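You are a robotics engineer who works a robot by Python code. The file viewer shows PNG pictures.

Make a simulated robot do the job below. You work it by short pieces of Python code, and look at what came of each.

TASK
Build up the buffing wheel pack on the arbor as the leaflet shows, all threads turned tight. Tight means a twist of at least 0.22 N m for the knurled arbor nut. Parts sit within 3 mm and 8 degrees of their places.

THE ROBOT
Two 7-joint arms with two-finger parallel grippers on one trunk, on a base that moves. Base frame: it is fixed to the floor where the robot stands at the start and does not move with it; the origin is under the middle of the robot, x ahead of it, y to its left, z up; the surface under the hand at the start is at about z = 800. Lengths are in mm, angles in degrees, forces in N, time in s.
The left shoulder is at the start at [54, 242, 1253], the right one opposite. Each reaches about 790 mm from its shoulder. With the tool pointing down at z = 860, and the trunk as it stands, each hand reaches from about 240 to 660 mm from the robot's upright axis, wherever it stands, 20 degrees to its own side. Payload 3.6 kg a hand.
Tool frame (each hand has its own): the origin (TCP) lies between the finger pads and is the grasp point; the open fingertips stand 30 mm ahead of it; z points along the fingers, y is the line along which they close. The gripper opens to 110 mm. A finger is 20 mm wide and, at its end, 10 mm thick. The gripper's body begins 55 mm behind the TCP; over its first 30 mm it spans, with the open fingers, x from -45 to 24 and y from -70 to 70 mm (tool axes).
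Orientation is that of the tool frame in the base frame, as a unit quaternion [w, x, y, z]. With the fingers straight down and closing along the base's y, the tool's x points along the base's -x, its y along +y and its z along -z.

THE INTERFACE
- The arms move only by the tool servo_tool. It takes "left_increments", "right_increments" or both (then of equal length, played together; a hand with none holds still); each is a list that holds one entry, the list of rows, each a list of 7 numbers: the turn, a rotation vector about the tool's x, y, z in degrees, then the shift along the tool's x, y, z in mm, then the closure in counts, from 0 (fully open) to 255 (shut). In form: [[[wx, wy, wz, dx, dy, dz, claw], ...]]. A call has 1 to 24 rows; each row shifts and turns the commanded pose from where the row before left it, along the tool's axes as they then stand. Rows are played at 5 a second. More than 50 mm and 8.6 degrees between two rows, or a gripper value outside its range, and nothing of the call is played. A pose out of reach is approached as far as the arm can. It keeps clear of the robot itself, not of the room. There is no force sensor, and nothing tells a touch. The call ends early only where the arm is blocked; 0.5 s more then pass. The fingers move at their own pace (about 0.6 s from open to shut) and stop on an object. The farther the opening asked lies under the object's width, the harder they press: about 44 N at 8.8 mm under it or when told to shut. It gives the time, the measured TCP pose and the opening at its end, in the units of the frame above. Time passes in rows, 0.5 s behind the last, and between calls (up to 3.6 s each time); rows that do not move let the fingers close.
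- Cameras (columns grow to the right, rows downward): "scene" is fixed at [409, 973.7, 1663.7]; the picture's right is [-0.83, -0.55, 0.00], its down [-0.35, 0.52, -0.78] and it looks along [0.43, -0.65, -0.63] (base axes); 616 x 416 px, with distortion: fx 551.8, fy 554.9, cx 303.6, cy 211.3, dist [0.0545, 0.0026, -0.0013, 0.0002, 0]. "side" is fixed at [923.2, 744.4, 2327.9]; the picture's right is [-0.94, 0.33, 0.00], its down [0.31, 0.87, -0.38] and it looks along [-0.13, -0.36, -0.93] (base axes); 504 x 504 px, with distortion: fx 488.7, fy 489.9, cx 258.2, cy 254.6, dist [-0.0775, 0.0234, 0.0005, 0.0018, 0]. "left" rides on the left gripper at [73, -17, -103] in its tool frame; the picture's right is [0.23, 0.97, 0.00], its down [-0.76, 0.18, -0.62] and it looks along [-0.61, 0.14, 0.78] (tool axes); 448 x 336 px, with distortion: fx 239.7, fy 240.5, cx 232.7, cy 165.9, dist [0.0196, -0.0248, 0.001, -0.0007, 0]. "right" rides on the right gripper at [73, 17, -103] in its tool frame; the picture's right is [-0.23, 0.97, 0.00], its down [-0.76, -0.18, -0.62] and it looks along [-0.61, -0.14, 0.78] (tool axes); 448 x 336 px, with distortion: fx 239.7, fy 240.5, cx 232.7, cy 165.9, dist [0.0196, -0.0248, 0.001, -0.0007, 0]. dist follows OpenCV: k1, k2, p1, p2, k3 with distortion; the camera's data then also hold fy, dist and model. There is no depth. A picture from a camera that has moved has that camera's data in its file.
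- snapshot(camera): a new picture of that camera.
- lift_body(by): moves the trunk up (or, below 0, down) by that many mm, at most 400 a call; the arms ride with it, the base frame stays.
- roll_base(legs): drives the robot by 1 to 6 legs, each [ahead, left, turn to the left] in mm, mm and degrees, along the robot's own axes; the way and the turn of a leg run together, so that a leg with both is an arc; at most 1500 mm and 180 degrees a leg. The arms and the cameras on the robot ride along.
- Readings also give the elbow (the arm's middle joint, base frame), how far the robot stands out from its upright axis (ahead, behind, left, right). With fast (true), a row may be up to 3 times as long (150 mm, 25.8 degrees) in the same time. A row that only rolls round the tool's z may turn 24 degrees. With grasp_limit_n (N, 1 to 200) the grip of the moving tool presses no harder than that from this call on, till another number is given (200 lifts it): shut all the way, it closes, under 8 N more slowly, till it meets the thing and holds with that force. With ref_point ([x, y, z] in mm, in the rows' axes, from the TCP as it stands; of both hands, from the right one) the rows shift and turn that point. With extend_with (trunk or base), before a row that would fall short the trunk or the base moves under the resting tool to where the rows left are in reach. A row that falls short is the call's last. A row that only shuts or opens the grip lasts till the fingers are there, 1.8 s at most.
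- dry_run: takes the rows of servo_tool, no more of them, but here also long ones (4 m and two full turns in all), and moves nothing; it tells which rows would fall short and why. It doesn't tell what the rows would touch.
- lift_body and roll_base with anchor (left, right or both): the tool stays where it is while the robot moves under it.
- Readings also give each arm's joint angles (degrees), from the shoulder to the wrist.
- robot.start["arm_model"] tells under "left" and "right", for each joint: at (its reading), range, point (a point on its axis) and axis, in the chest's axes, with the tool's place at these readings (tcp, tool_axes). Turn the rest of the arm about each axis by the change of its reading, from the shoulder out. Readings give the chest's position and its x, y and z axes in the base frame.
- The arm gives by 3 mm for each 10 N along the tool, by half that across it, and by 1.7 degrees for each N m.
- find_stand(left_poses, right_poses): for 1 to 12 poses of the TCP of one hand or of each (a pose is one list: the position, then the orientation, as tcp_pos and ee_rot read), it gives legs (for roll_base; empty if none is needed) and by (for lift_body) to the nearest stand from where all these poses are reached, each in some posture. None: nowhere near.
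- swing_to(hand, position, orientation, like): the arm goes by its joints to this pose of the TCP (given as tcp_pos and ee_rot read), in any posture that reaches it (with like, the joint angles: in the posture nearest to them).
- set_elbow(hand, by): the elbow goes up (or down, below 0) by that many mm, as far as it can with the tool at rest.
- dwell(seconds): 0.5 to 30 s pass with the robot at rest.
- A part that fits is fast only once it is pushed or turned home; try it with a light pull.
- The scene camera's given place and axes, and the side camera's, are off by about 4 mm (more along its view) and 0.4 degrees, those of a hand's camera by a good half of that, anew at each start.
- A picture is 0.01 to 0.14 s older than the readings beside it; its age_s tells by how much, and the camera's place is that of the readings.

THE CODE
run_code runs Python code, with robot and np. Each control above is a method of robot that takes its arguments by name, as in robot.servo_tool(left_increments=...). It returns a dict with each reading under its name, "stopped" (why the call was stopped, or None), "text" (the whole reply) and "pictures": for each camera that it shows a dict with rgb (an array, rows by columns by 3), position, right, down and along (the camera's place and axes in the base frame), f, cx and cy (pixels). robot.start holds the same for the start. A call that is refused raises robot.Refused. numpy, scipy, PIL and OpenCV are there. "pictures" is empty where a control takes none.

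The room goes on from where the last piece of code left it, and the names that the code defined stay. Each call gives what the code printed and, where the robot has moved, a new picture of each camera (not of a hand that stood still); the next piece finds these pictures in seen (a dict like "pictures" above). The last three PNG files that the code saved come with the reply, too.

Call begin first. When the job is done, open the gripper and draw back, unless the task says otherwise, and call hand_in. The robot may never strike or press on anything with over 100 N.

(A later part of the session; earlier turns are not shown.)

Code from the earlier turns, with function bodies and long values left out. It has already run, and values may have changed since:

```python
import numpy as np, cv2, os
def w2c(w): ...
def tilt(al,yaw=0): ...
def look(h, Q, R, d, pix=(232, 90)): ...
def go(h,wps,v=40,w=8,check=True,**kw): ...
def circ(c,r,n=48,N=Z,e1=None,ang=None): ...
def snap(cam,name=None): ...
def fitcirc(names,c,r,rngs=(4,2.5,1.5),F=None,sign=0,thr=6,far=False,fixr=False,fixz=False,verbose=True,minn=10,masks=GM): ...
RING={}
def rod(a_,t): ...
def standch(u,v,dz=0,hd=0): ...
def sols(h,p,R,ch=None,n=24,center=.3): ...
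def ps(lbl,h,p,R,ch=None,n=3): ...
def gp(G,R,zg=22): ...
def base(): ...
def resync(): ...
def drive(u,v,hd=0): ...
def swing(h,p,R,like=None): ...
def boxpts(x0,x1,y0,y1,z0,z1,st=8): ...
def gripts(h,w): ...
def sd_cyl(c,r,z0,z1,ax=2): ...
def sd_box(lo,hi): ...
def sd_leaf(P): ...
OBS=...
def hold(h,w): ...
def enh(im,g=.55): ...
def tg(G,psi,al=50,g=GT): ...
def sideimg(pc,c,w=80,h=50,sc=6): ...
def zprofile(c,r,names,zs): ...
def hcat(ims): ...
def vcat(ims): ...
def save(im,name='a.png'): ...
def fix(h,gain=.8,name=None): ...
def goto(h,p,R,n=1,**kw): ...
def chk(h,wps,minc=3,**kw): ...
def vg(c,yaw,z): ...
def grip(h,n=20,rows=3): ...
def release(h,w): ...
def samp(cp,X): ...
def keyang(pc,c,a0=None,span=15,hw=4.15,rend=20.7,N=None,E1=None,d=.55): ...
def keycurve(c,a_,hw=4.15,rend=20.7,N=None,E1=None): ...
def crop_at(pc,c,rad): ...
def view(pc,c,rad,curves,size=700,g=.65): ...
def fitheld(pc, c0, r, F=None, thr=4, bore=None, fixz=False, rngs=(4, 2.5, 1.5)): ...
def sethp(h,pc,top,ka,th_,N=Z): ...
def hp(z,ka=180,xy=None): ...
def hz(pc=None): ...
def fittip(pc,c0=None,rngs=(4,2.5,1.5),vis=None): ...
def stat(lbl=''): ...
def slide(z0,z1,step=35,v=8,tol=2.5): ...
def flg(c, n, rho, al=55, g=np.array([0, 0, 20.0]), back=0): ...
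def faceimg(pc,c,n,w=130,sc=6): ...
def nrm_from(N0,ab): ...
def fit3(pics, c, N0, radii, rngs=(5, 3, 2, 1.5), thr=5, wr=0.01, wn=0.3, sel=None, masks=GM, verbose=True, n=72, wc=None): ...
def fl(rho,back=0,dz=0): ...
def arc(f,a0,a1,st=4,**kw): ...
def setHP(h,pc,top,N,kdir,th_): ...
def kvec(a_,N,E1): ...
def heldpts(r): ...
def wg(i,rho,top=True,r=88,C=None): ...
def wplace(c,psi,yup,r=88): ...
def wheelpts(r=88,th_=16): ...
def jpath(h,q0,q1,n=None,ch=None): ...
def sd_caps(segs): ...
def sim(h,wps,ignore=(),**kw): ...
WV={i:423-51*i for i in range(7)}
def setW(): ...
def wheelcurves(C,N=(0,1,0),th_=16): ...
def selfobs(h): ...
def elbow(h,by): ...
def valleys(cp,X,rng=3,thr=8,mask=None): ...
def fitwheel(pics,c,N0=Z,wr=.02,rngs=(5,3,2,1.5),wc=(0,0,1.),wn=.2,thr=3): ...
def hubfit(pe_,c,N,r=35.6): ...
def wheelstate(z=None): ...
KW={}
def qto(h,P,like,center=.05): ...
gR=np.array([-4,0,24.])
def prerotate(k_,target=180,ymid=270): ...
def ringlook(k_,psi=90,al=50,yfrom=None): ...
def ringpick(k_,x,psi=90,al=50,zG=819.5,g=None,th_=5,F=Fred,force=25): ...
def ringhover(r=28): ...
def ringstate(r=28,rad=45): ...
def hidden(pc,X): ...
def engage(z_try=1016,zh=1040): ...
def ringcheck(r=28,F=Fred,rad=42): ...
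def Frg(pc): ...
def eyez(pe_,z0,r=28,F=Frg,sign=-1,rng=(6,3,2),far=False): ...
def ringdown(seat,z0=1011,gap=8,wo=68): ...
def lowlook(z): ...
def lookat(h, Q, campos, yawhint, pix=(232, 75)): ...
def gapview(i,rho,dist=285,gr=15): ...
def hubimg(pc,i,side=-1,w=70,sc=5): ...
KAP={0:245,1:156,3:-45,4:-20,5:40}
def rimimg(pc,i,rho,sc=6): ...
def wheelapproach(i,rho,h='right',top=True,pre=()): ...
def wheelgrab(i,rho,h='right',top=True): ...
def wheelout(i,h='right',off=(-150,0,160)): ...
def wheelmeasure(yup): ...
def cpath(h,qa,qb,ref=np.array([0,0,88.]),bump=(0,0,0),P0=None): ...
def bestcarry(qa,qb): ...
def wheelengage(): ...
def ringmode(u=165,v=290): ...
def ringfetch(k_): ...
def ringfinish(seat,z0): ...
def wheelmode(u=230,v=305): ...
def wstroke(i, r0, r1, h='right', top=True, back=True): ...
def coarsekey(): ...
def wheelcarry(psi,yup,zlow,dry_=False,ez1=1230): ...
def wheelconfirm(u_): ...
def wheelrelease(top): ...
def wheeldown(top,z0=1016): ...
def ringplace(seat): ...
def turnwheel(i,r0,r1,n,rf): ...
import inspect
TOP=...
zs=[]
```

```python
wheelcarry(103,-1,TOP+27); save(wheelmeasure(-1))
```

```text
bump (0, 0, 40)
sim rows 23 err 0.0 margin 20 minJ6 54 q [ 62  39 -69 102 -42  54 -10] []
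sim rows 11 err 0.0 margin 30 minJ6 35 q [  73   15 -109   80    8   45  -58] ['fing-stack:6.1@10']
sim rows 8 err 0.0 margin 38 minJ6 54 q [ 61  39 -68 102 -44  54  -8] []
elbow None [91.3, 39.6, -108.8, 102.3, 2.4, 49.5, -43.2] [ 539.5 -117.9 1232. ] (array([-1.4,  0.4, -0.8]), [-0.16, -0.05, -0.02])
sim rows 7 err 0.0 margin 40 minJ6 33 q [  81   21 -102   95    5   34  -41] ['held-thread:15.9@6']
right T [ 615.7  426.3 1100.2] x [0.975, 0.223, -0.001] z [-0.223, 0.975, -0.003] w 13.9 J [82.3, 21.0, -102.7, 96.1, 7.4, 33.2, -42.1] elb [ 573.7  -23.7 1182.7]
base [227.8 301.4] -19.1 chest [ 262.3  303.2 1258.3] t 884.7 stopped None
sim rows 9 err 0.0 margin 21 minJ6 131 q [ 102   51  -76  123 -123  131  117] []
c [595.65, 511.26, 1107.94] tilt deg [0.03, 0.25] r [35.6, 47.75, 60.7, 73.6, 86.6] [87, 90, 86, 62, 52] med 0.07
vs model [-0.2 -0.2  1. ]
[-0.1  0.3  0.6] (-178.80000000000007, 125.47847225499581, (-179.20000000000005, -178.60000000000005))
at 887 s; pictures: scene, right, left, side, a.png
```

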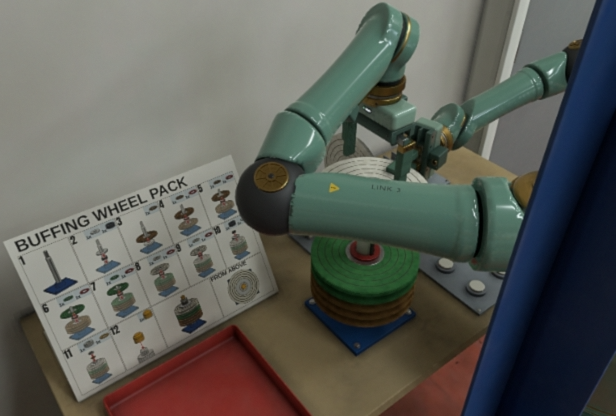

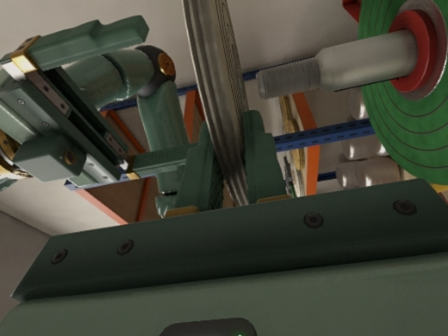

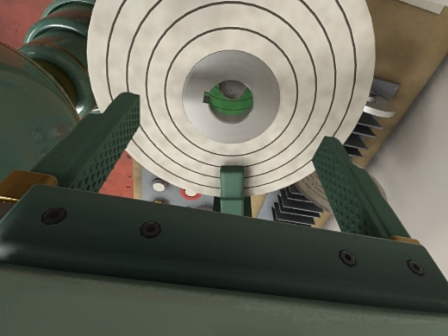

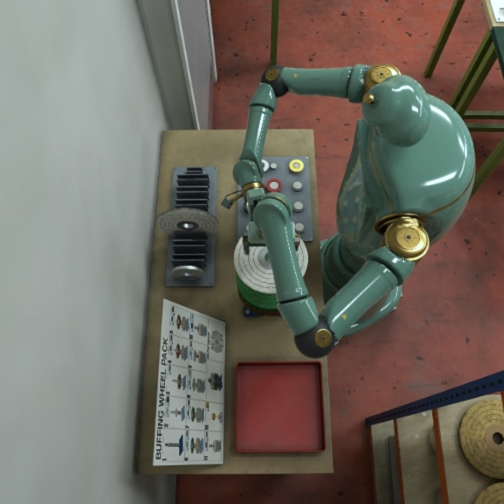

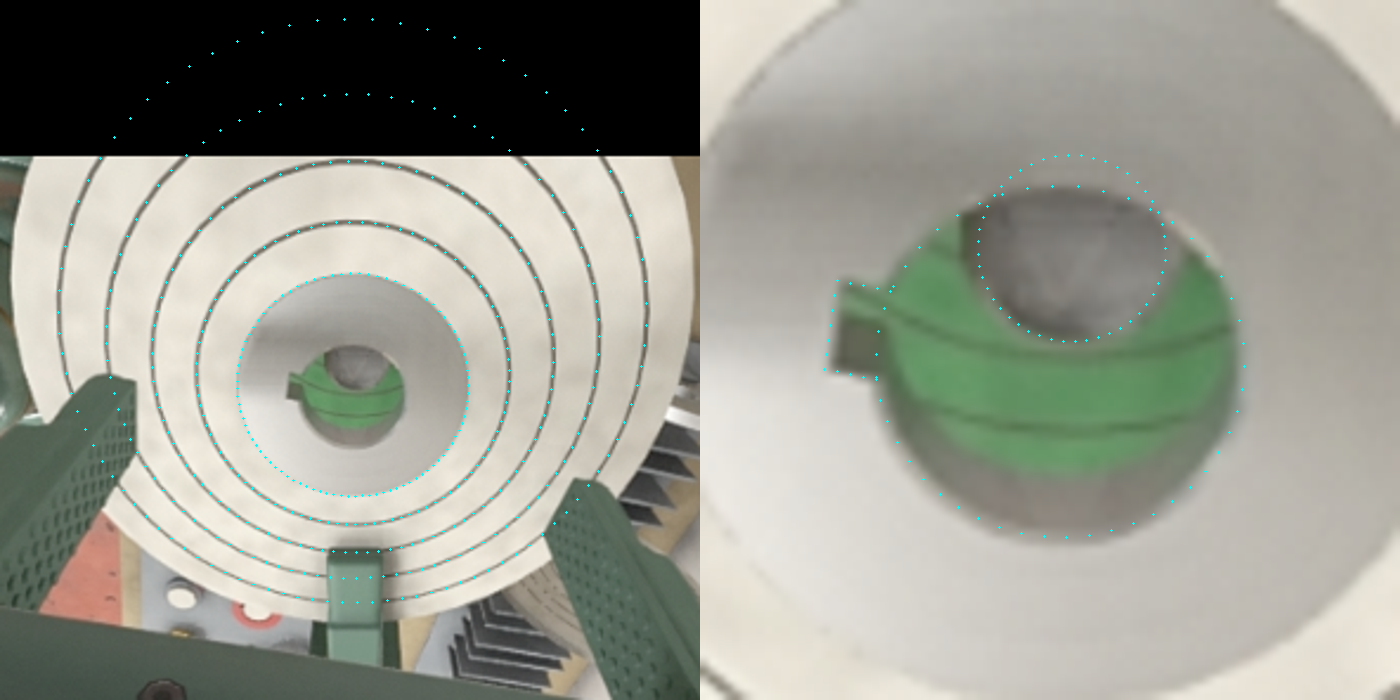

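```python
u_,im=wheelengage(); save(im)
if u_<1019 and wheelconfirm(u_):
    c=wheeldown(TOP,1013.5); TOP+=20; print(c,TOP)
```

```text
1040 cmd [ 596.4  511.9 1040. ] meas-cmd [-0.2 -1.2 -0.5] rot [0.03, 0.35, -0.02] w 13.9
1023 cmd [ 596.4  511.9 1023. ] meas-cmd [-0.4  0.  -0.1] rot [0.01, 0.36, -0.11] w 13.9
1016 cmd [ 596.4  511.9 1016. ] meas-cmd [-0.1  0.5  1.2] rot [0.2, 0.34, 0.01] w 13.9
c [596.27, 511.3, 1031.31] tilt deg [0.37, -0.06] r [35.83, 47.75, 60.7, 73.6, 86.6] [87, 90, 76, 64, 61] med 0.07
lag 1.4 underside 1016.9
 cmd [ 596.4  511.9 1013.5] meas-cmd [ 0.3  0.8 -0.2] rot [0.03, 0.31, -0.19] w 13.9
c [596.0, 511.46, 1028.0] tilt deg [0.35, -0.02] r [35.82, 47.75, 60.7, 73.6, 86.6] [86, 90, 76, 64, 61] med 0.07
moved 3.3 underside 1013.6
sim rows 2 err 0.0 margin 40 minJ6 39 q [  68   17 -103   83    0   41  -51] ['fing-stack:5.8@1']
1006 cmd [ 596.4  511.9 1006.5] meas-cmd [-0.3  0.5 -0.5] rot [0.08, 0.3, -0.16] w 13.9
985 cmd [596.4 511.9 984.7] meas-cmd [-0.1  0.6 -0.3] rot [0.08, 0.34, -0.01] w 13.9
open 19.8 (array([ 1. ,  0.5, -2.1]), [-0.71, -0.15, -0.12])
(array([ 0.1, -1.4,  1.6]), [-0.22, -0.1, -0.04])
sim rows 4 err 0.0 margin 43 minJ6 41 q [  80   31 -102   98   -1   41  -42] ['fing-stack:18.9@0']
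c [596.63, 511.15, 983.28] tilt deg [-0.05, 0.03] r [36.0, 48.01, 61.04, 74.06, 87.07] [77, 90, 72, 66, 62, 63, 54, 48, 49, 37] med 0.14
[596.6 511.2 983.3] 985.2
at 900 s; pictures: scene, right, side, a.png
```

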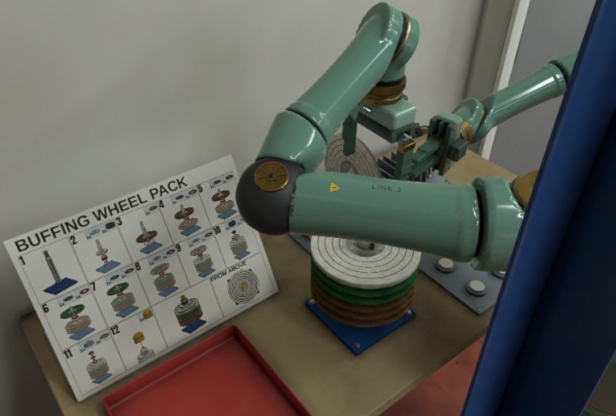

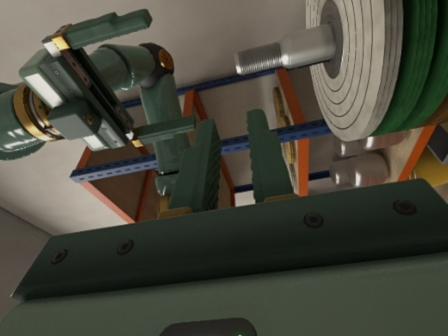

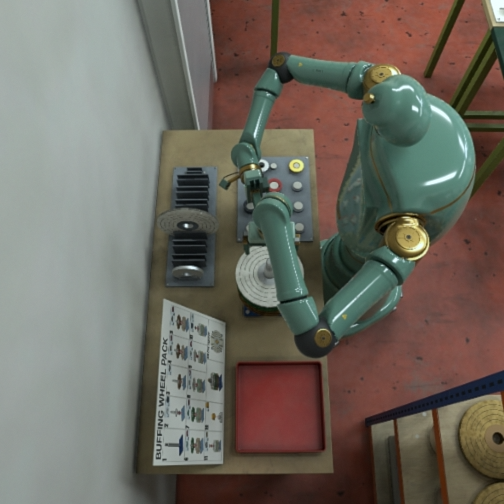

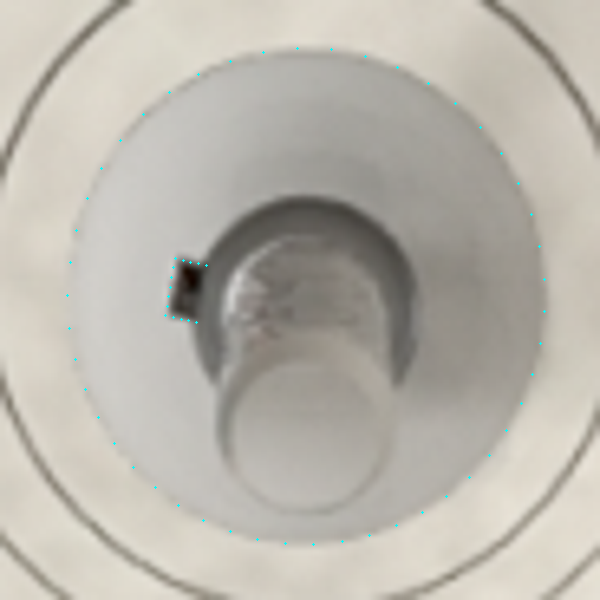

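```python
ringmode(150,290)
print({k:np.round(v,1) for k,v in RING.items()}, KW, list(OBS))
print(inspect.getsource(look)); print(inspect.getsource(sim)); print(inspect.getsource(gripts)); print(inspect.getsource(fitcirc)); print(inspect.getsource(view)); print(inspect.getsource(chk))
```

```text
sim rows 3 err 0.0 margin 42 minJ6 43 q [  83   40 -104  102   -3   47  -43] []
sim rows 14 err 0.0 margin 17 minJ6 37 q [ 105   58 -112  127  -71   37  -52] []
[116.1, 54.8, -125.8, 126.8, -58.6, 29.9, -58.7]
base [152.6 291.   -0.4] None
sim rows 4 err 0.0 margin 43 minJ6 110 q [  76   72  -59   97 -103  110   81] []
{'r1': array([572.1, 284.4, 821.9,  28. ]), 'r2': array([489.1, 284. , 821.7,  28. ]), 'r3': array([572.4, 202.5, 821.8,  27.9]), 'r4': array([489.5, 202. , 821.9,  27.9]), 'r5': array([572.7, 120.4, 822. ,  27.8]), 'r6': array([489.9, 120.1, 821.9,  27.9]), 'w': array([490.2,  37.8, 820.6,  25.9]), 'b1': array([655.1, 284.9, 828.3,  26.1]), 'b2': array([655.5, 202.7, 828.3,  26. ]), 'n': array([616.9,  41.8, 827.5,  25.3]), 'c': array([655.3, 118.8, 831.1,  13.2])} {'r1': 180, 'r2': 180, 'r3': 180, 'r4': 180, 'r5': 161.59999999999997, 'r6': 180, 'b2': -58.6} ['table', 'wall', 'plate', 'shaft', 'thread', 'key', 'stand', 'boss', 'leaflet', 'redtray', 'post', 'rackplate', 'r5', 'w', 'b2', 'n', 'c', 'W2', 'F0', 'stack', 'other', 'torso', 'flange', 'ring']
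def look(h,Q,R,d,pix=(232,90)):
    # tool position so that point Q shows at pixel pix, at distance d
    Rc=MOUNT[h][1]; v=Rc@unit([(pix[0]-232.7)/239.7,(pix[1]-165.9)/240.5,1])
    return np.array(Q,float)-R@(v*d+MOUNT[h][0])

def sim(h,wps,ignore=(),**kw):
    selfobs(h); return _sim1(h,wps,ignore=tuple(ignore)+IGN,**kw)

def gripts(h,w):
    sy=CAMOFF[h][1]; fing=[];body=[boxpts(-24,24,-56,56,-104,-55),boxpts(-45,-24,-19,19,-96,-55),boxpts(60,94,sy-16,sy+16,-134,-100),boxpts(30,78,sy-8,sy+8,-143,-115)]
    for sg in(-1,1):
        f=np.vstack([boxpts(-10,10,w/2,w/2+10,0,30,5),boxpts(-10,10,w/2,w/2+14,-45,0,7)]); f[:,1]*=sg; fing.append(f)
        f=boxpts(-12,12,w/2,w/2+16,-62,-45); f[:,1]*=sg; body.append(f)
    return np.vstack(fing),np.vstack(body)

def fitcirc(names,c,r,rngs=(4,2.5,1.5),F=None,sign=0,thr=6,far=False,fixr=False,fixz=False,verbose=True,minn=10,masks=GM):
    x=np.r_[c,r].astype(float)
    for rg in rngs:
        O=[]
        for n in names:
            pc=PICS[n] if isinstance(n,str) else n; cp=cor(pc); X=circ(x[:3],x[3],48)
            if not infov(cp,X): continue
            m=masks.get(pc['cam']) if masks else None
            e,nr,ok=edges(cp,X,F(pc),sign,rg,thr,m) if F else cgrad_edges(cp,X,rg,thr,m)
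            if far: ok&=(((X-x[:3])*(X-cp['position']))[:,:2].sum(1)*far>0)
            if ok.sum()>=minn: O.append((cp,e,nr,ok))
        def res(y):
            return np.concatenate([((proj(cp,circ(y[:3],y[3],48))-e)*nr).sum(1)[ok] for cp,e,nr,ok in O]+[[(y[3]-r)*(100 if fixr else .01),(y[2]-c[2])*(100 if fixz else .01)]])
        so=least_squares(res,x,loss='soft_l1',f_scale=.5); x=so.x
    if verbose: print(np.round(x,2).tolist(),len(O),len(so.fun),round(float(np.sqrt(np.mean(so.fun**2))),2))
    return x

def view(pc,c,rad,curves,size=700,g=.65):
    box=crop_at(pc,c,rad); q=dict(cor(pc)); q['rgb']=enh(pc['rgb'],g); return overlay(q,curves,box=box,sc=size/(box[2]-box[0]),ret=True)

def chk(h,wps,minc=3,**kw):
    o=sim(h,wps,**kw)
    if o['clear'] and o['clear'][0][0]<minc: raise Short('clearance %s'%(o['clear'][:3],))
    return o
at 908 s; pictures: scene, right, left, side
```

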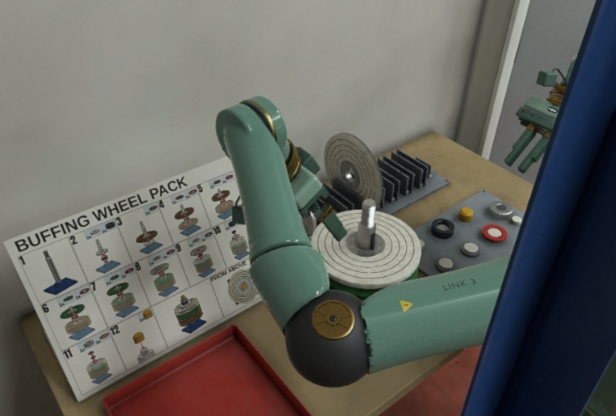

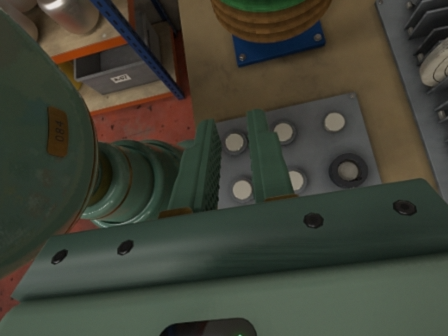

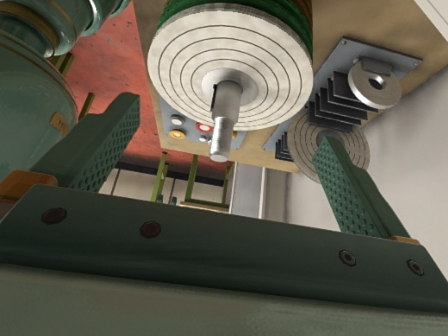

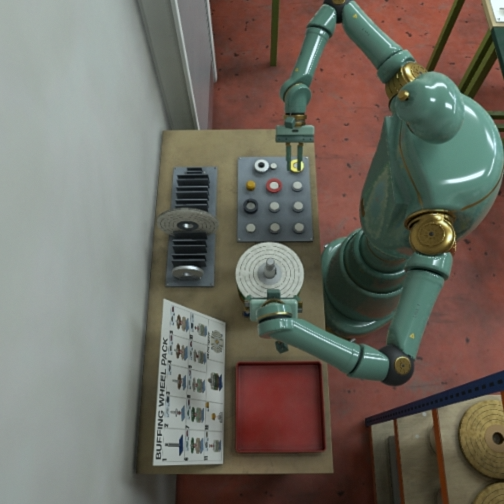

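```python
NP=[]
Qn=np.array([630,70,822.])
for R_ in (tilt(-40,270),tilt(0,270),tilt(0,320),tilt(0,215)):
    P_=(look('right',Qn,R_,215,pix=(232,85)),R_,w2c(110)); print(np.round(P_[0]))
    o=sim('right',[P_])
    if o['err']>1 or (o['clear'] and o['clear'][0][0]<10): print('skip'); continue
    go('right',[P_]); goto('right',*P_[:2]); NP.append(snap('right'))
save(vcat([hcat([view(pc,RING['n'][:3],42,[circ(RING['n'][:3],25.3),circ([*RING['n'][:2],808],25.3)],450) for pc in NP]),hcat([view(pc,RING['c'][:3],32,[circ(RING['c'][:3],13.2),circ([*RING['c'][:2],808],13.2)],450) for pc in NP])]))
```

```text
[630.   5. 897.]
sim rows 12 err 0.0 margin 19 minJ6 34 q [  79   55 -106   78  -62   61 -110] []
[630.  68. 921.]
sim rows 5 err 0.0 margin 11 minJ6 49 q [ 107   32 -136   95  -97   59  -51] []
[632.  69. 921.]
sim rows 7 err 0.0 margin 19 minJ6 65 q [  99   37 -123   94 -108   69 -104] []
[628.  69. 921.]
sim rows 14 err 0.0 margin 22 minJ6 68 q [  88   41 -107   95 -121   82   -3] []
at 921 s; pictures: scene, right, side, a.png
```

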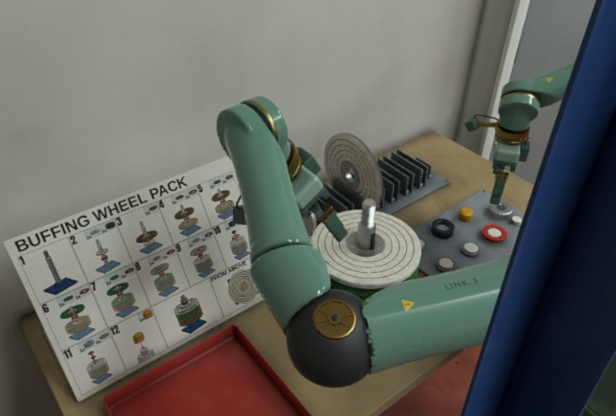

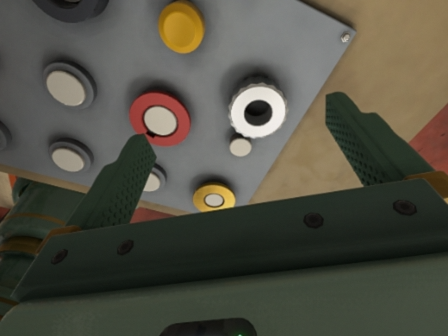

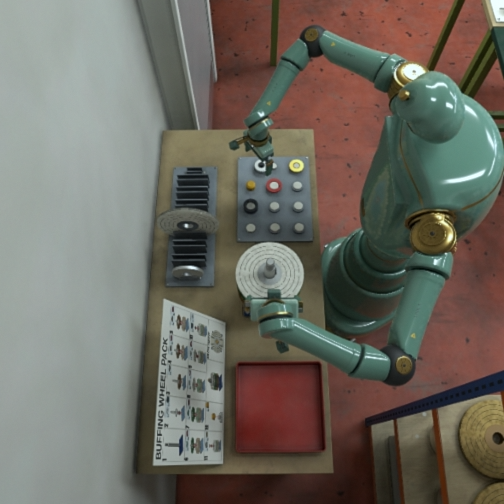

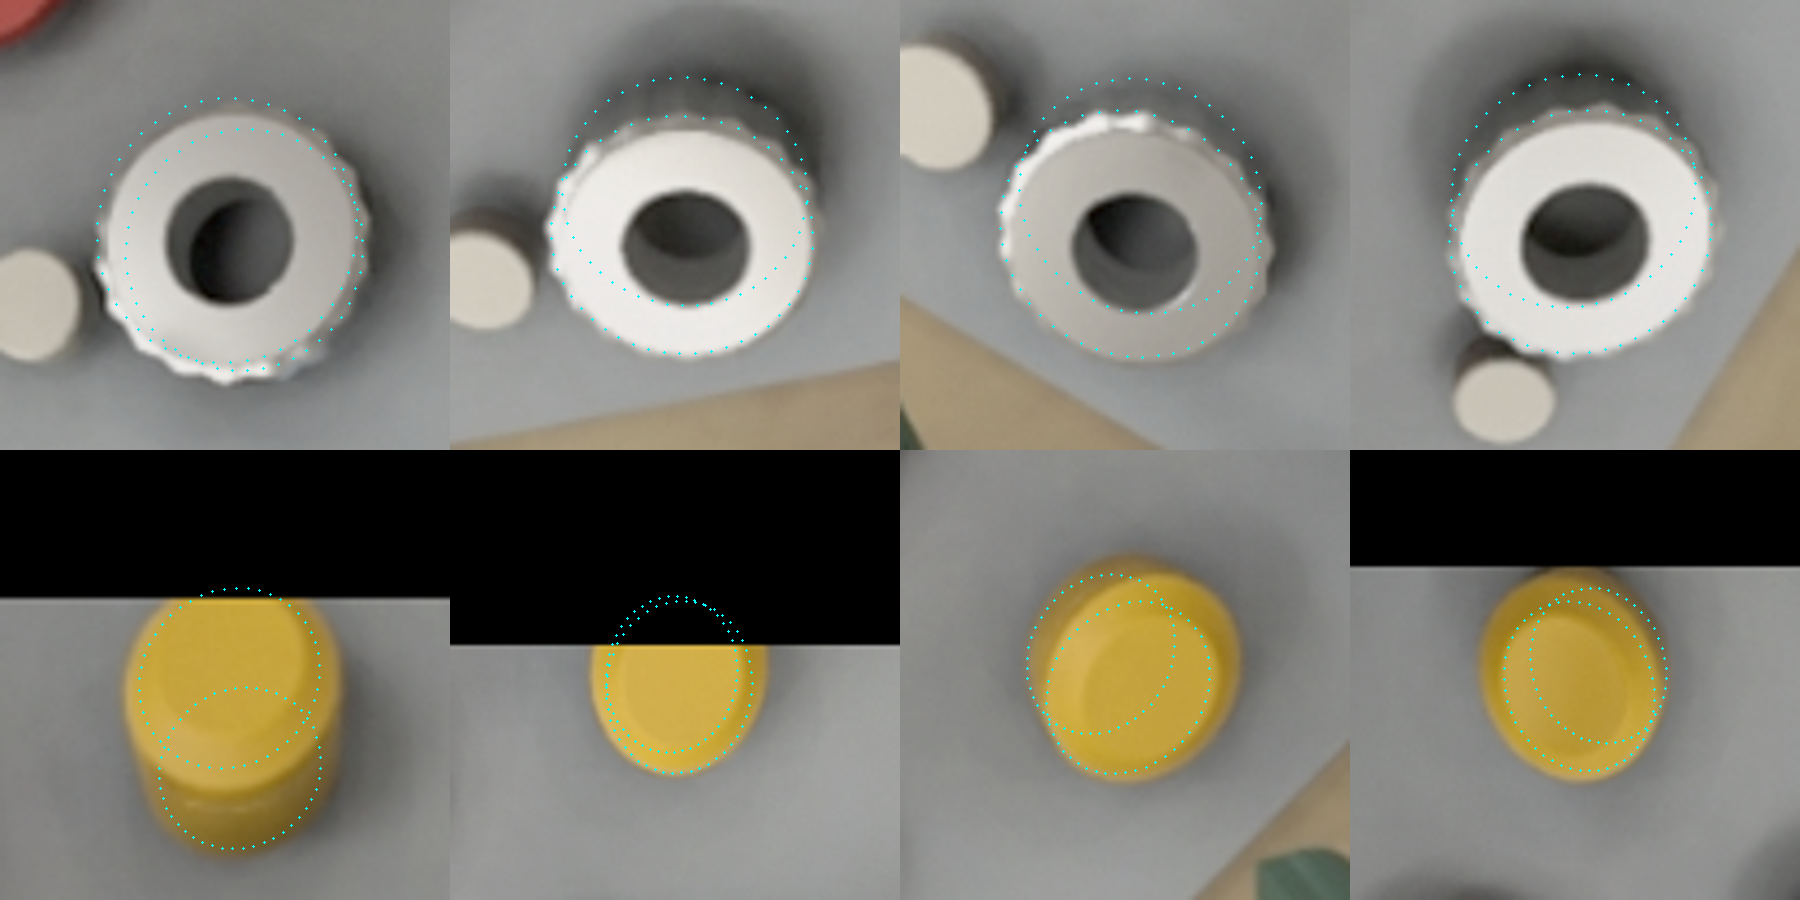

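```python
xb=fitcirc(NP,[617,41,829],12.3,rngs=(4,3,2,1.5),masks=None)
xt=fitcirc(NP,xb[:3],23.5,rngs=(2,1.5,1.2),masks=None)
Fy=lambda pc:(pc['rgb'].astype(float)@[.5,.5,-1.])
save(vcat([hcat([view(pc,xb[:3],36,[circ(xb[:3],xb[3]),circ(xb[:3],xt[3]),circ([*xb[:2],808],xb[3]),circ([*xb[:2],808],26)],600,g=.5) for pc in NP[i:i+2]]) for i in (0,2)]))
```

```text
[617.42, 40.11, 827.56, 12.54] 4 194 0.56
[616.94, 39.94, 827.42, 24.3] 4 184 0.4
at 921 s; pictures: a.png
```

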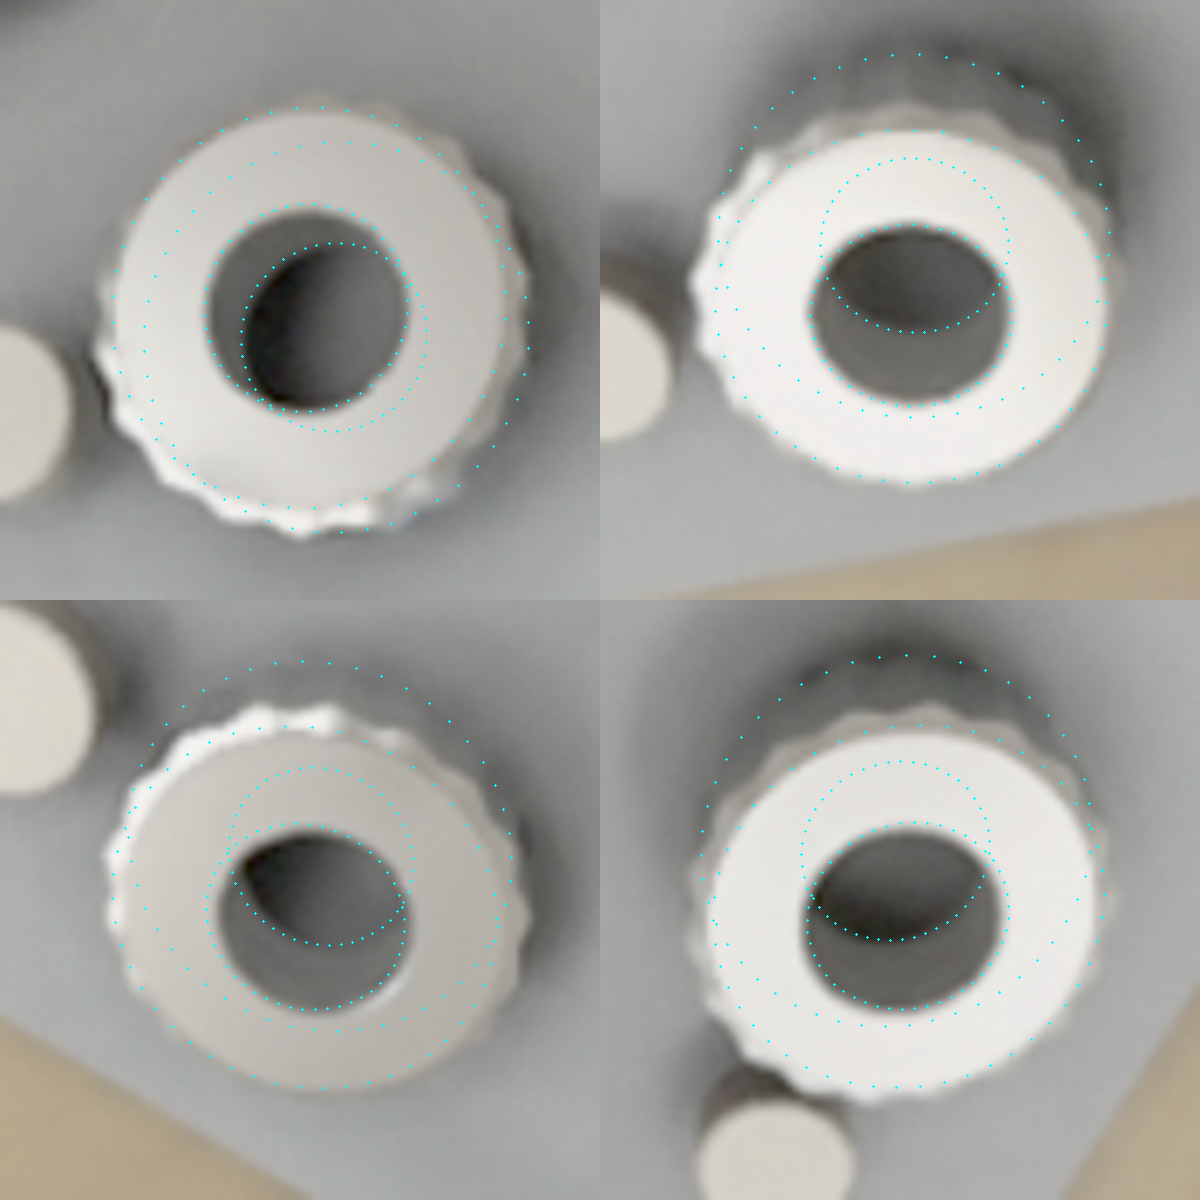

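```python
RING['n']=np.array([617.2,40.0,828,26.5]); OBS['n']=sd_cyl([617.2,40],27,808,828)
OBS['pegn']=sd_cyl([572.5,38],11.5,808,824)
st_=robot.start['pictures']; print(st_.keys())
im=cv2.resize(st_['side']['rgb'][150:250,230:330],None,fx=6,fy=6,interpolation=cv2.INTER_CUBIC); im2=cv2.resize(seen['side']['rgb'][150:250,230:330],None,fx=6,fy=6,interpolation=cv2.INTER_CUBIC); save(hcat([im,im2]))
c=RING['r5']
for psi in (90,80,70,100):
  for al in (50,47):
    G=np.r_[c[:2],819.5]; P0=tg(G+[0,0,30],psi,al,g=gR)+(w2c(68),); print(psi,al,end=' ')
    q0=qto('right',P0[:2],[56,60,-99,102,-61,33,-101]); sim('right',[P0,tg(G,psi,al,g=gR)],start=P0[:2],q0=q0,ignore=('r5',))
```

```text
dict_keys(['scene', 'right', 'left', 'side'])
90 50 sim rows 3 err 0.0 margin 53 minJ6 47 q [  56   52  -90   86  -63   47 -106] ['fing-plate:3.0@2', 'fing-table:7.0@2', 'body-n:10.9@2', 'body-pegn:14.9@2', 'fing-c:21.9@2', 'fing-n:22.1@2']
90 47 sim rows 3 err 0.0 margin 51 minJ6 46 q [  59   52  -92   88  -67   46 -100] ['fing-plate:3.0@2', 'fing-table:7.0@2', 'body-n:15.4@2', 'body-pegn:19.4@2', 'fing-c:21.7@2', 'fing-n:24.3@2']
80 50 sim rows 3 err 0.0 margin 46 minJ6 34 q [ 55  55 -91  92 -63  34 -93] ['fing-plate:3.0@2', 'fing-table:7.0@2', 'body-pegn:14.9@2', 'fing-n:17.1@2', 'body-n:18.3@2', 'fing-c:22.5@2']
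80 47 sim rows 3 err 0.0 margin 45 minJ6 33 q [ 58  55 -94  94 -68  33 -85] ['fing-plate:3.0@2', 'fing-table:7.0@2', 'fing-n:19.0@2', 'body-pegn:19.4@2', 'body-n:21.0@2', 'fing-c:22.5@2']
70 50 sim rows 3 err 0.0 margin 41 minJ6 19 q [ 56  57 -95  98 -66  19 -76] ['fing-plate:3.0@2', 'fing-table:7.0@2', 'fing-n:13.5@2', 'body-pegn:14.9@2', 'body-w:20.8@2', 'fing-c:21.4@2']
70 47 sim rows 3 err 0.0 margin 39 minJ6 18 q [  61   57 -101  100  -75   18  -64] ['fing-plate:3.0@2', 'fing-table:7.0@2', 'fing-n:15.3@2', 'body-pegn:19.4@2', 'fing-c:21.3@2']
100 50 sim rows 3 err 0.0 margin 55 minJ6 60 q [  59   48  -90   79  -66   60 -117] ['fing-plate:3.0@2', 'fing-table:7.0@2', 'body-n:10.9@2', 'body-pegn:14.9@2', 'fing-c:17.9@2']
100 47 sim rows 3 err 0.0 margin 54 minJ6 58 q [  61   48  -92   81  -69   58 -112] ['fing-plate:3.0@2', 'fing-table:7.0@2', 'body-n:15.4@2', 'fing-c:17.9@2', 'body-pegn:19.4@2']
at 921 s; pictures: a.png
```

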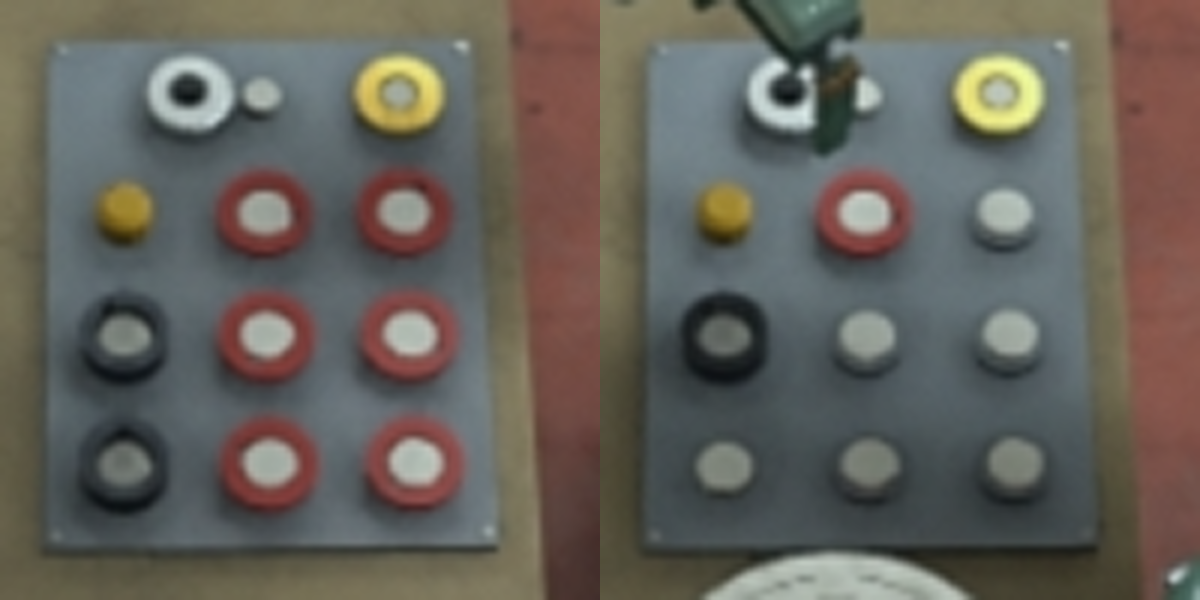

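```python
go('right',[vg([600,100],250,960)]); ringfetch('r5')
```

```text
sim rows 13 err 0.0 margin 29 minJ6 69 q [  84   33 -118   99 -125   69  -46] ['fing-plate:3.8@8', 'fing-table:7.8@8', 'fing-c:19.3@12']
grip width 55.0 dev (array([0.3, 1.6, 0.3]), [-0.13, -0.34, -0.16])
(array([0.3, 2.2, 0.3]), [-0.12, -0.2, -0.45])
open 68.0
sim rows 11 err 0.0 margin 24 minJ6 47 q [ 62  56 -91  93 -66  47 -99] ['fing-r5:24.3@10']
[572.22, 121.04, 821.95, 27.82] 1 34 0.13
ring off [-0.5  0.7] key (179.59999999999994, 53.092157088460354, (179.19999999999996, 179.99999999999994))
sim rows 2 err 0.0 margin 53 minJ6 45 q [  60   52  -94   87  -61   46 -105] ['fing-plate:3.0@1', 'fing-table:7.0@1', 'body-n:10.9@1', 'body-pegn:14.9@1', 'fing-c:22.0@1', 'fing-n:22.3@1']
grip width 54.5 dev (array([ 1.9, -1.3, -0.3]), [0.08, 0.21, -0.38])
in hand [-0.2  0.   1.1] 83 0.09 (177.39999999999995, 43.71529242858764, (176.39999999999995, 178.39999999999995)) 54.5
sim rows 25 err 0.0 margin 24 minJ6 49 q [ 93   1 -90  80 -89  49 -34] ['held-thread:10.1@24', 'fing-thread:15.9@24']
model top [ 596.3  510.6 1091.8]
c [595.96, 511.13, 1091.8] N [-0.025, 0.044, 0.999] r [28.0] [31, 25] med 0.11
tilt [-1.4  2.5] underside 1087.2
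at 947 s; pictures: scene, right, side, a.png
```

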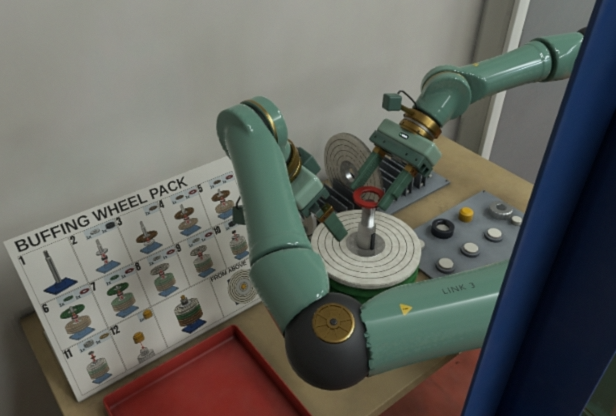

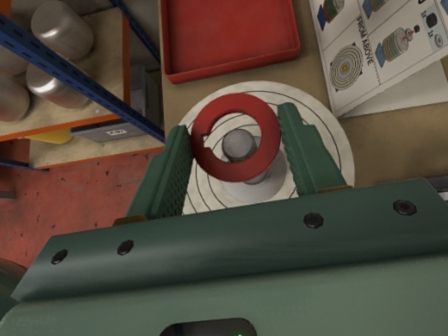

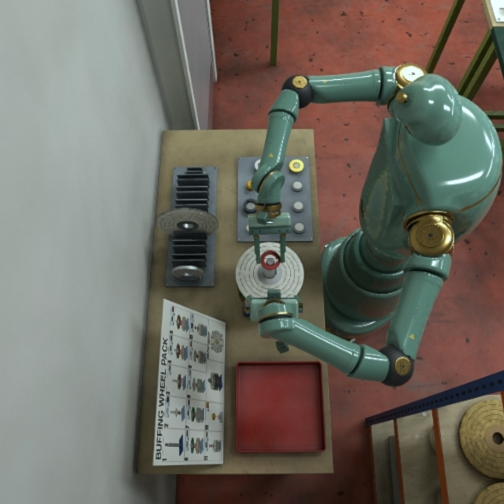

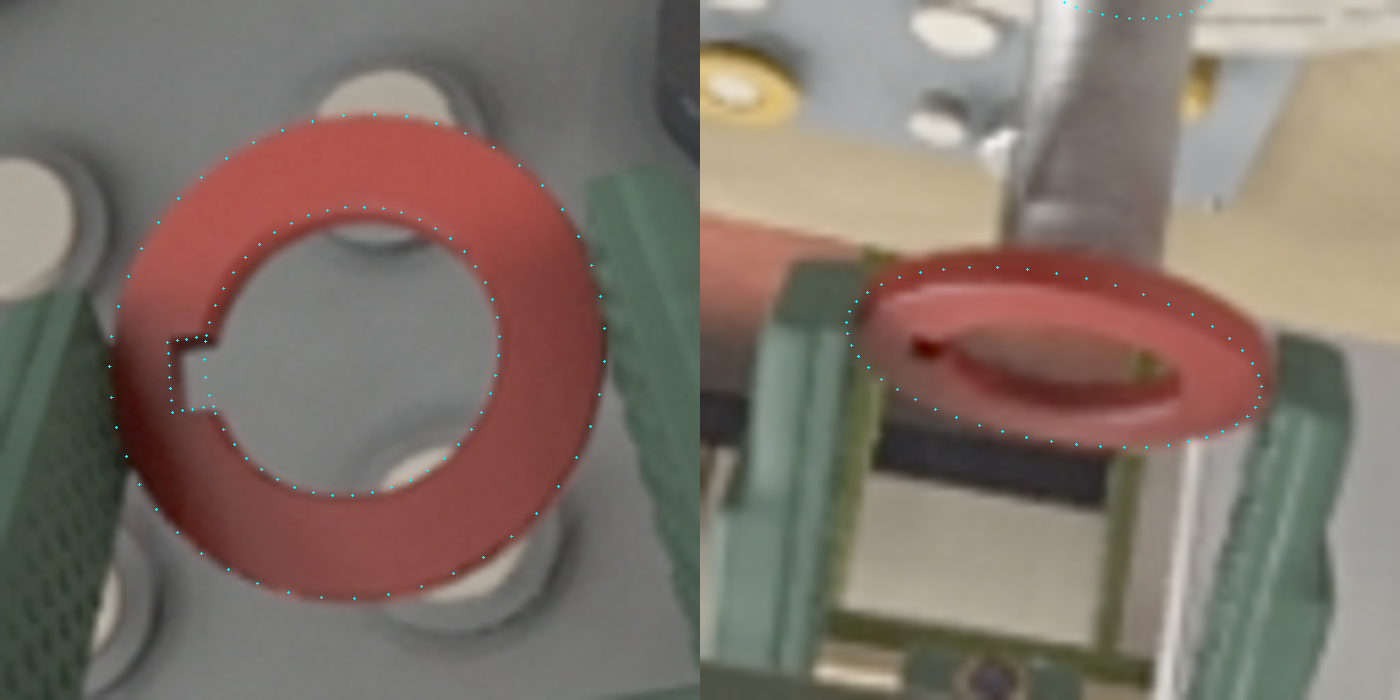

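```python
print(TOP); ringplace(TOP)
```

```text
985.2
1040 cmd [ 596.4  511.9 1040. ] meas-cmd [ 0.5  0.5 -0.1] rot [-0.09, -0.15, -0.16] w 54.5
1023 cmd [ 596.4  511.9 1023. ] meas-cmd [-0.2 -0.1  0.9] rot [-0.04, -0.08, -0.15] w 54.5
1016 cmd [ 596.4  511.9 1016. ] meas-cmd [-0.2 -1.3  1. ] rot [-0.06, -0.09, -0.11] w 54.5
lag 0.0 eye [np.float64(1016.2), np.float64(1014.1), np.float64(1011.6), np.float64(1009.9)]
gap 9.6
sim rows 1 err 0.0 margin 22 minJ6 37 q [ 87  -1 -99  75 -83  37 -39] ['fing-stack:2.5@0', 'fing-key:7.4@0', 'fing-shaft:11.1@0', 'fing-thread:15.6@0', 'fing-ring:17.5@0']
995 cmd [596.4 511.9 994.8] meas-cmd [-0.1 -1.5  0.3] rot [-0.07, -0.09, -0.16] w 54.5
open 67.6
sim rows 10 err 0.0 margin 22 minJ6 37 q [ 99  31 -90 103 -78  53 -44] ['fing-stack:6.5@0', 'fing-key:14.2@0', 'fing-shaft:17.8@0', 'fing-thread:22.3@0', 'fing-ring:22.4@0']
sim rows 2 err 0.0 margin 49 minJ6 112 q [  75   74  -58   94 -103  112   76] []
ring underside (np.float64(985.8), 29)
c [596.5, 511.89, 984.1] tilt deg [0.04, -0.01] r [35.51, 47.84, 60.84, 73.82, 86.74] [74, 81, 80, 84, 85] med 0.07
at 960 s; pictures: scene, right, left, side, a.png
```

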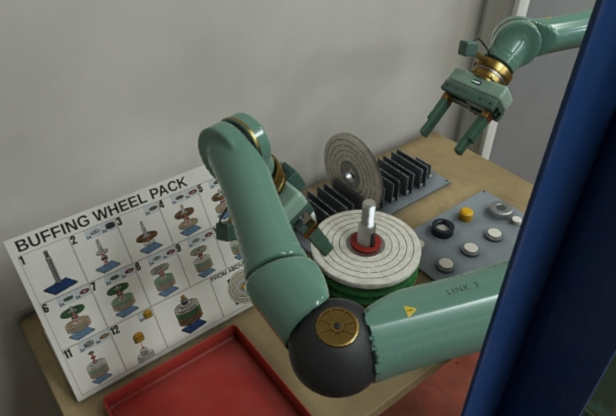

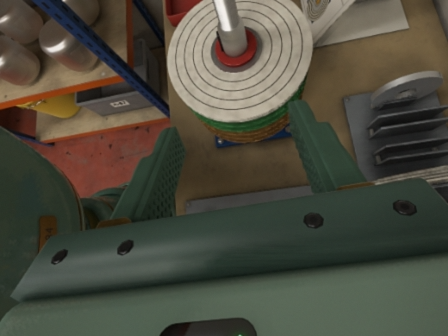

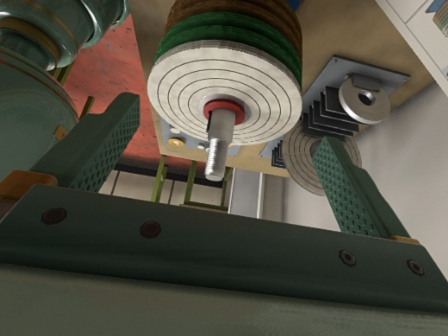

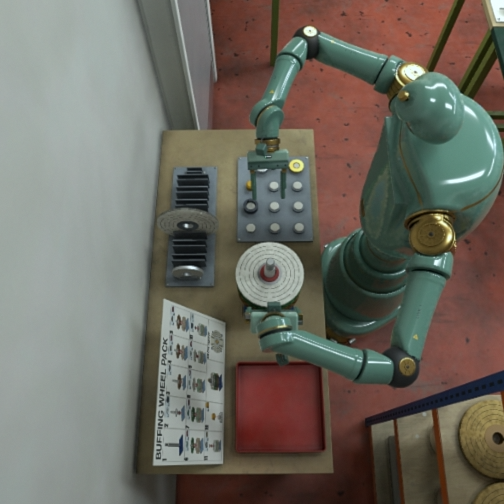

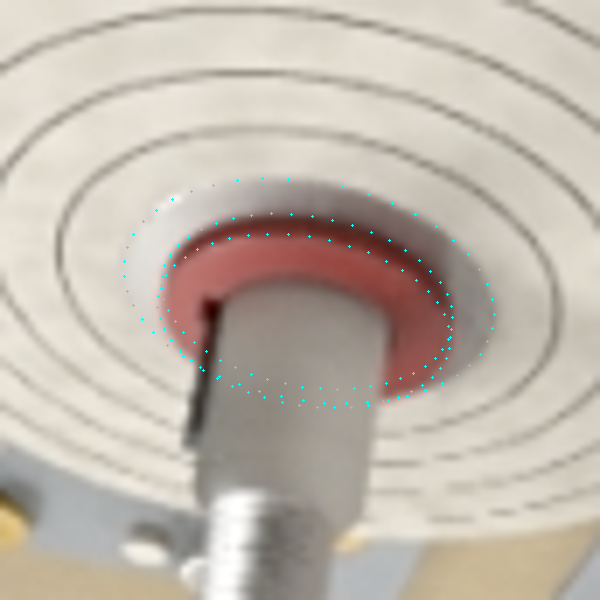

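```python
wheelmode(); save(wheelapproach(2,38,pre=[((680,220,1130),tilt(-20,225),0)]))
o=sim('right',[wg(2,38),wg(2,26),wg(2,14)],ignore=(('fing','W2'),))
```

```text
base [229.8 303.1   0.2] None
sim rows 16 err 0.0 margin 17 minJ6 54 q [ 105    8 -114   96 -147   81   78] ['fing-W2:24.5@15']
[103.3, 8.2, -113.0, 96.2, -149.2, 82.9, 77.2]
sim rows 7 err 0.0 margin 16 minJ6 72 q [  95   -3 -109   49 -112   80   32] []
at 970 s; pictures: scene, right, left, side, a.png
```

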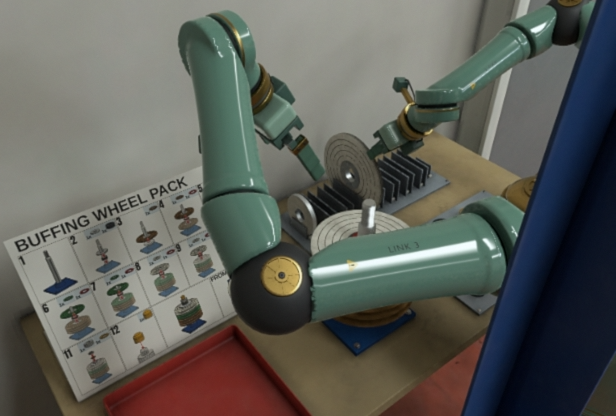

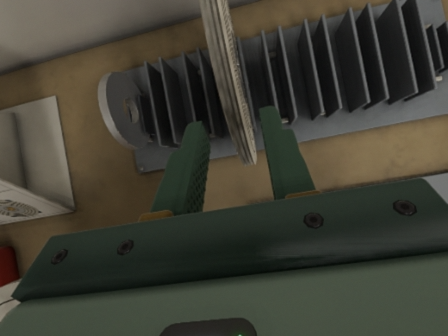

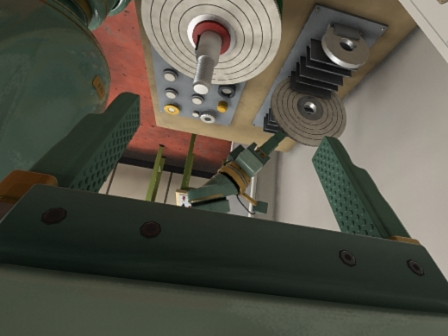

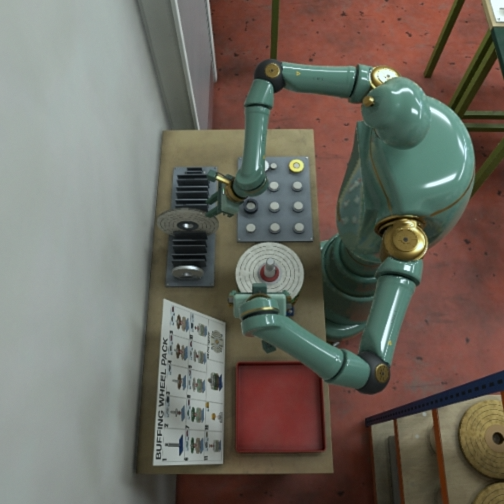

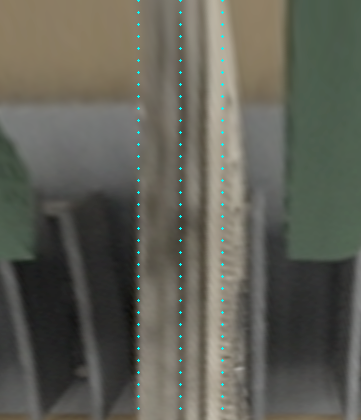

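```python
turnwheel(2,38,15,3,38); wheelout(2,off=(-130,0,190)); coarsekey()
```

```text
sim rows 3 err 0.0 margin 16 minJ6 73 q [  97    5 -116   82 -148   73   76] []
grip width 13.4 dev (array([-0. , -0.2,  1. ]), [0.04, -0.37, -0.07])
stroke (array([0.9, 0.9, 2.5]), [0.14, -0.25, 0.03]) 164
grip width 13.8 dev (array([-0.5, -0.7,  0.7]), [0.13, 0.16, 0.12])
stroke (array([-2.3,  0.3,  0.2]), [0.16, -0.48, 0.15]) 141
grip width 13.7 dev (array([-0.1, -0.3,  1. ]), [0.15, 0.02, 0.11])
stroke (array([-1.1, -0.7, -1.1]), [0.31, 0.02, 0.19]) 118
grip width 13.8 dev (array([-1.1,  0.6, -0.7]), [0.02, 0.14, 0.08])
sim rows 11 err 0.0 margin 21 minJ6 71 q [ 128   10 -108  115 -129   89   81] []
13.8 (array([-2.5, -1.2, -0. ]), [-0.1, 0.23, 0.04])
[ 726.   310.7 1098.1]
at 997 s; pictures: scene, right, side, a.png
```

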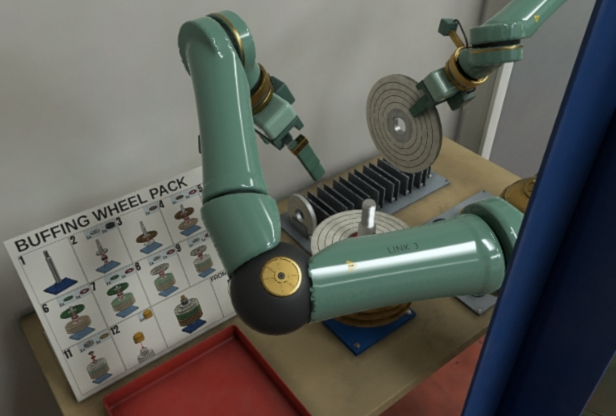

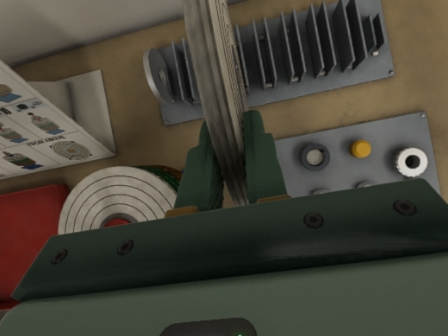

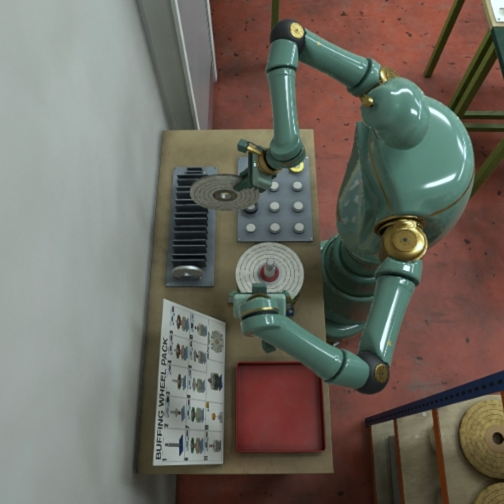

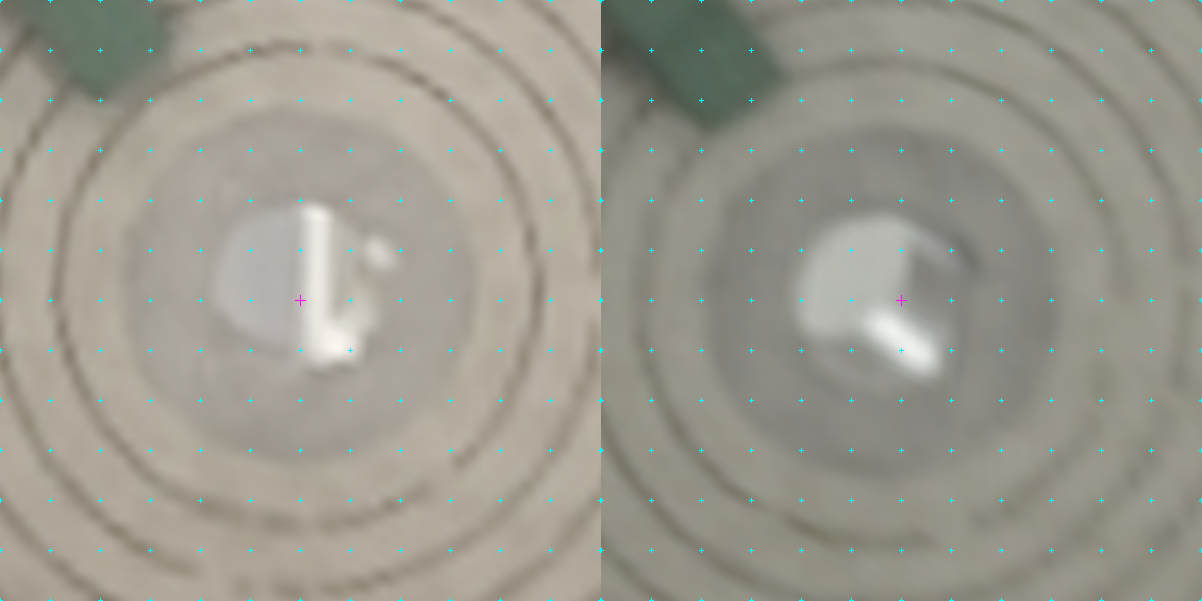

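```python
wheelcarry(104,1,TOP+27); save(wheelmeasure(1))
```

```text
bump (0, -120, 30)
sim rows 30 err 0.0 margin 19 minJ6 50 q [ 80  42 -92 102 -17  50 153] []
sim rows 10 err 0.0 margin 29 minJ6 38 q [  79   16 -114   85   16   45  119] ['fing-stack:6.1@9']
sim rows 12 err 0.0 margin 19 minJ6 51 q [ 80  42 -92 102 -17  51 153] []
elbow None [90.7, 40.6, -106.1, 101.8, -1.8, 51.1, 140.6] [ 536.3 -117.1 1227.1] (array([-0.1, -0.9, -0.7]), [-0.35, 0.32, -0.13])
sim rows 7 err 0.0 margin 32 minJ6 35 q [  85   21 -105   96   11   36  135] ['held-thread:15.9@6']
right T [ 618.5  425.5 1101.2] x [-0.971, -0.241, -0.003] z [-0.241, 0.971, 0.0] w 13.8 J [83.0, 21.5, -102.1, 95.7, 5.1, 35.0, 139.6] elb [ 575.2  -21.8 1182.5]
base [229.7 303.1] -19.1 chest [ 262.6  306.  1253.9] t 1010.2 stopped None
sim rows 9 err 0.0 margin 21 minJ6 130 q [ 103   51  -77  123 -122  130  118] []
c [598.37, 509.59, 1107.81] tilt deg [0.01, 0.07] r [35.61, 47.75, 60.7, 73.6, 86.6] [90, 90, 87, 62, 51] med 0.07
vs model [ 0.7 -2.4  0.3]
[-0.1  0.3  0.6] (-176.40000000000006, 78.0618643042778, (-167.80000000000007, -175.40000000000006))
at 1012 s; pictures: scene, right, left, side, a.png
```

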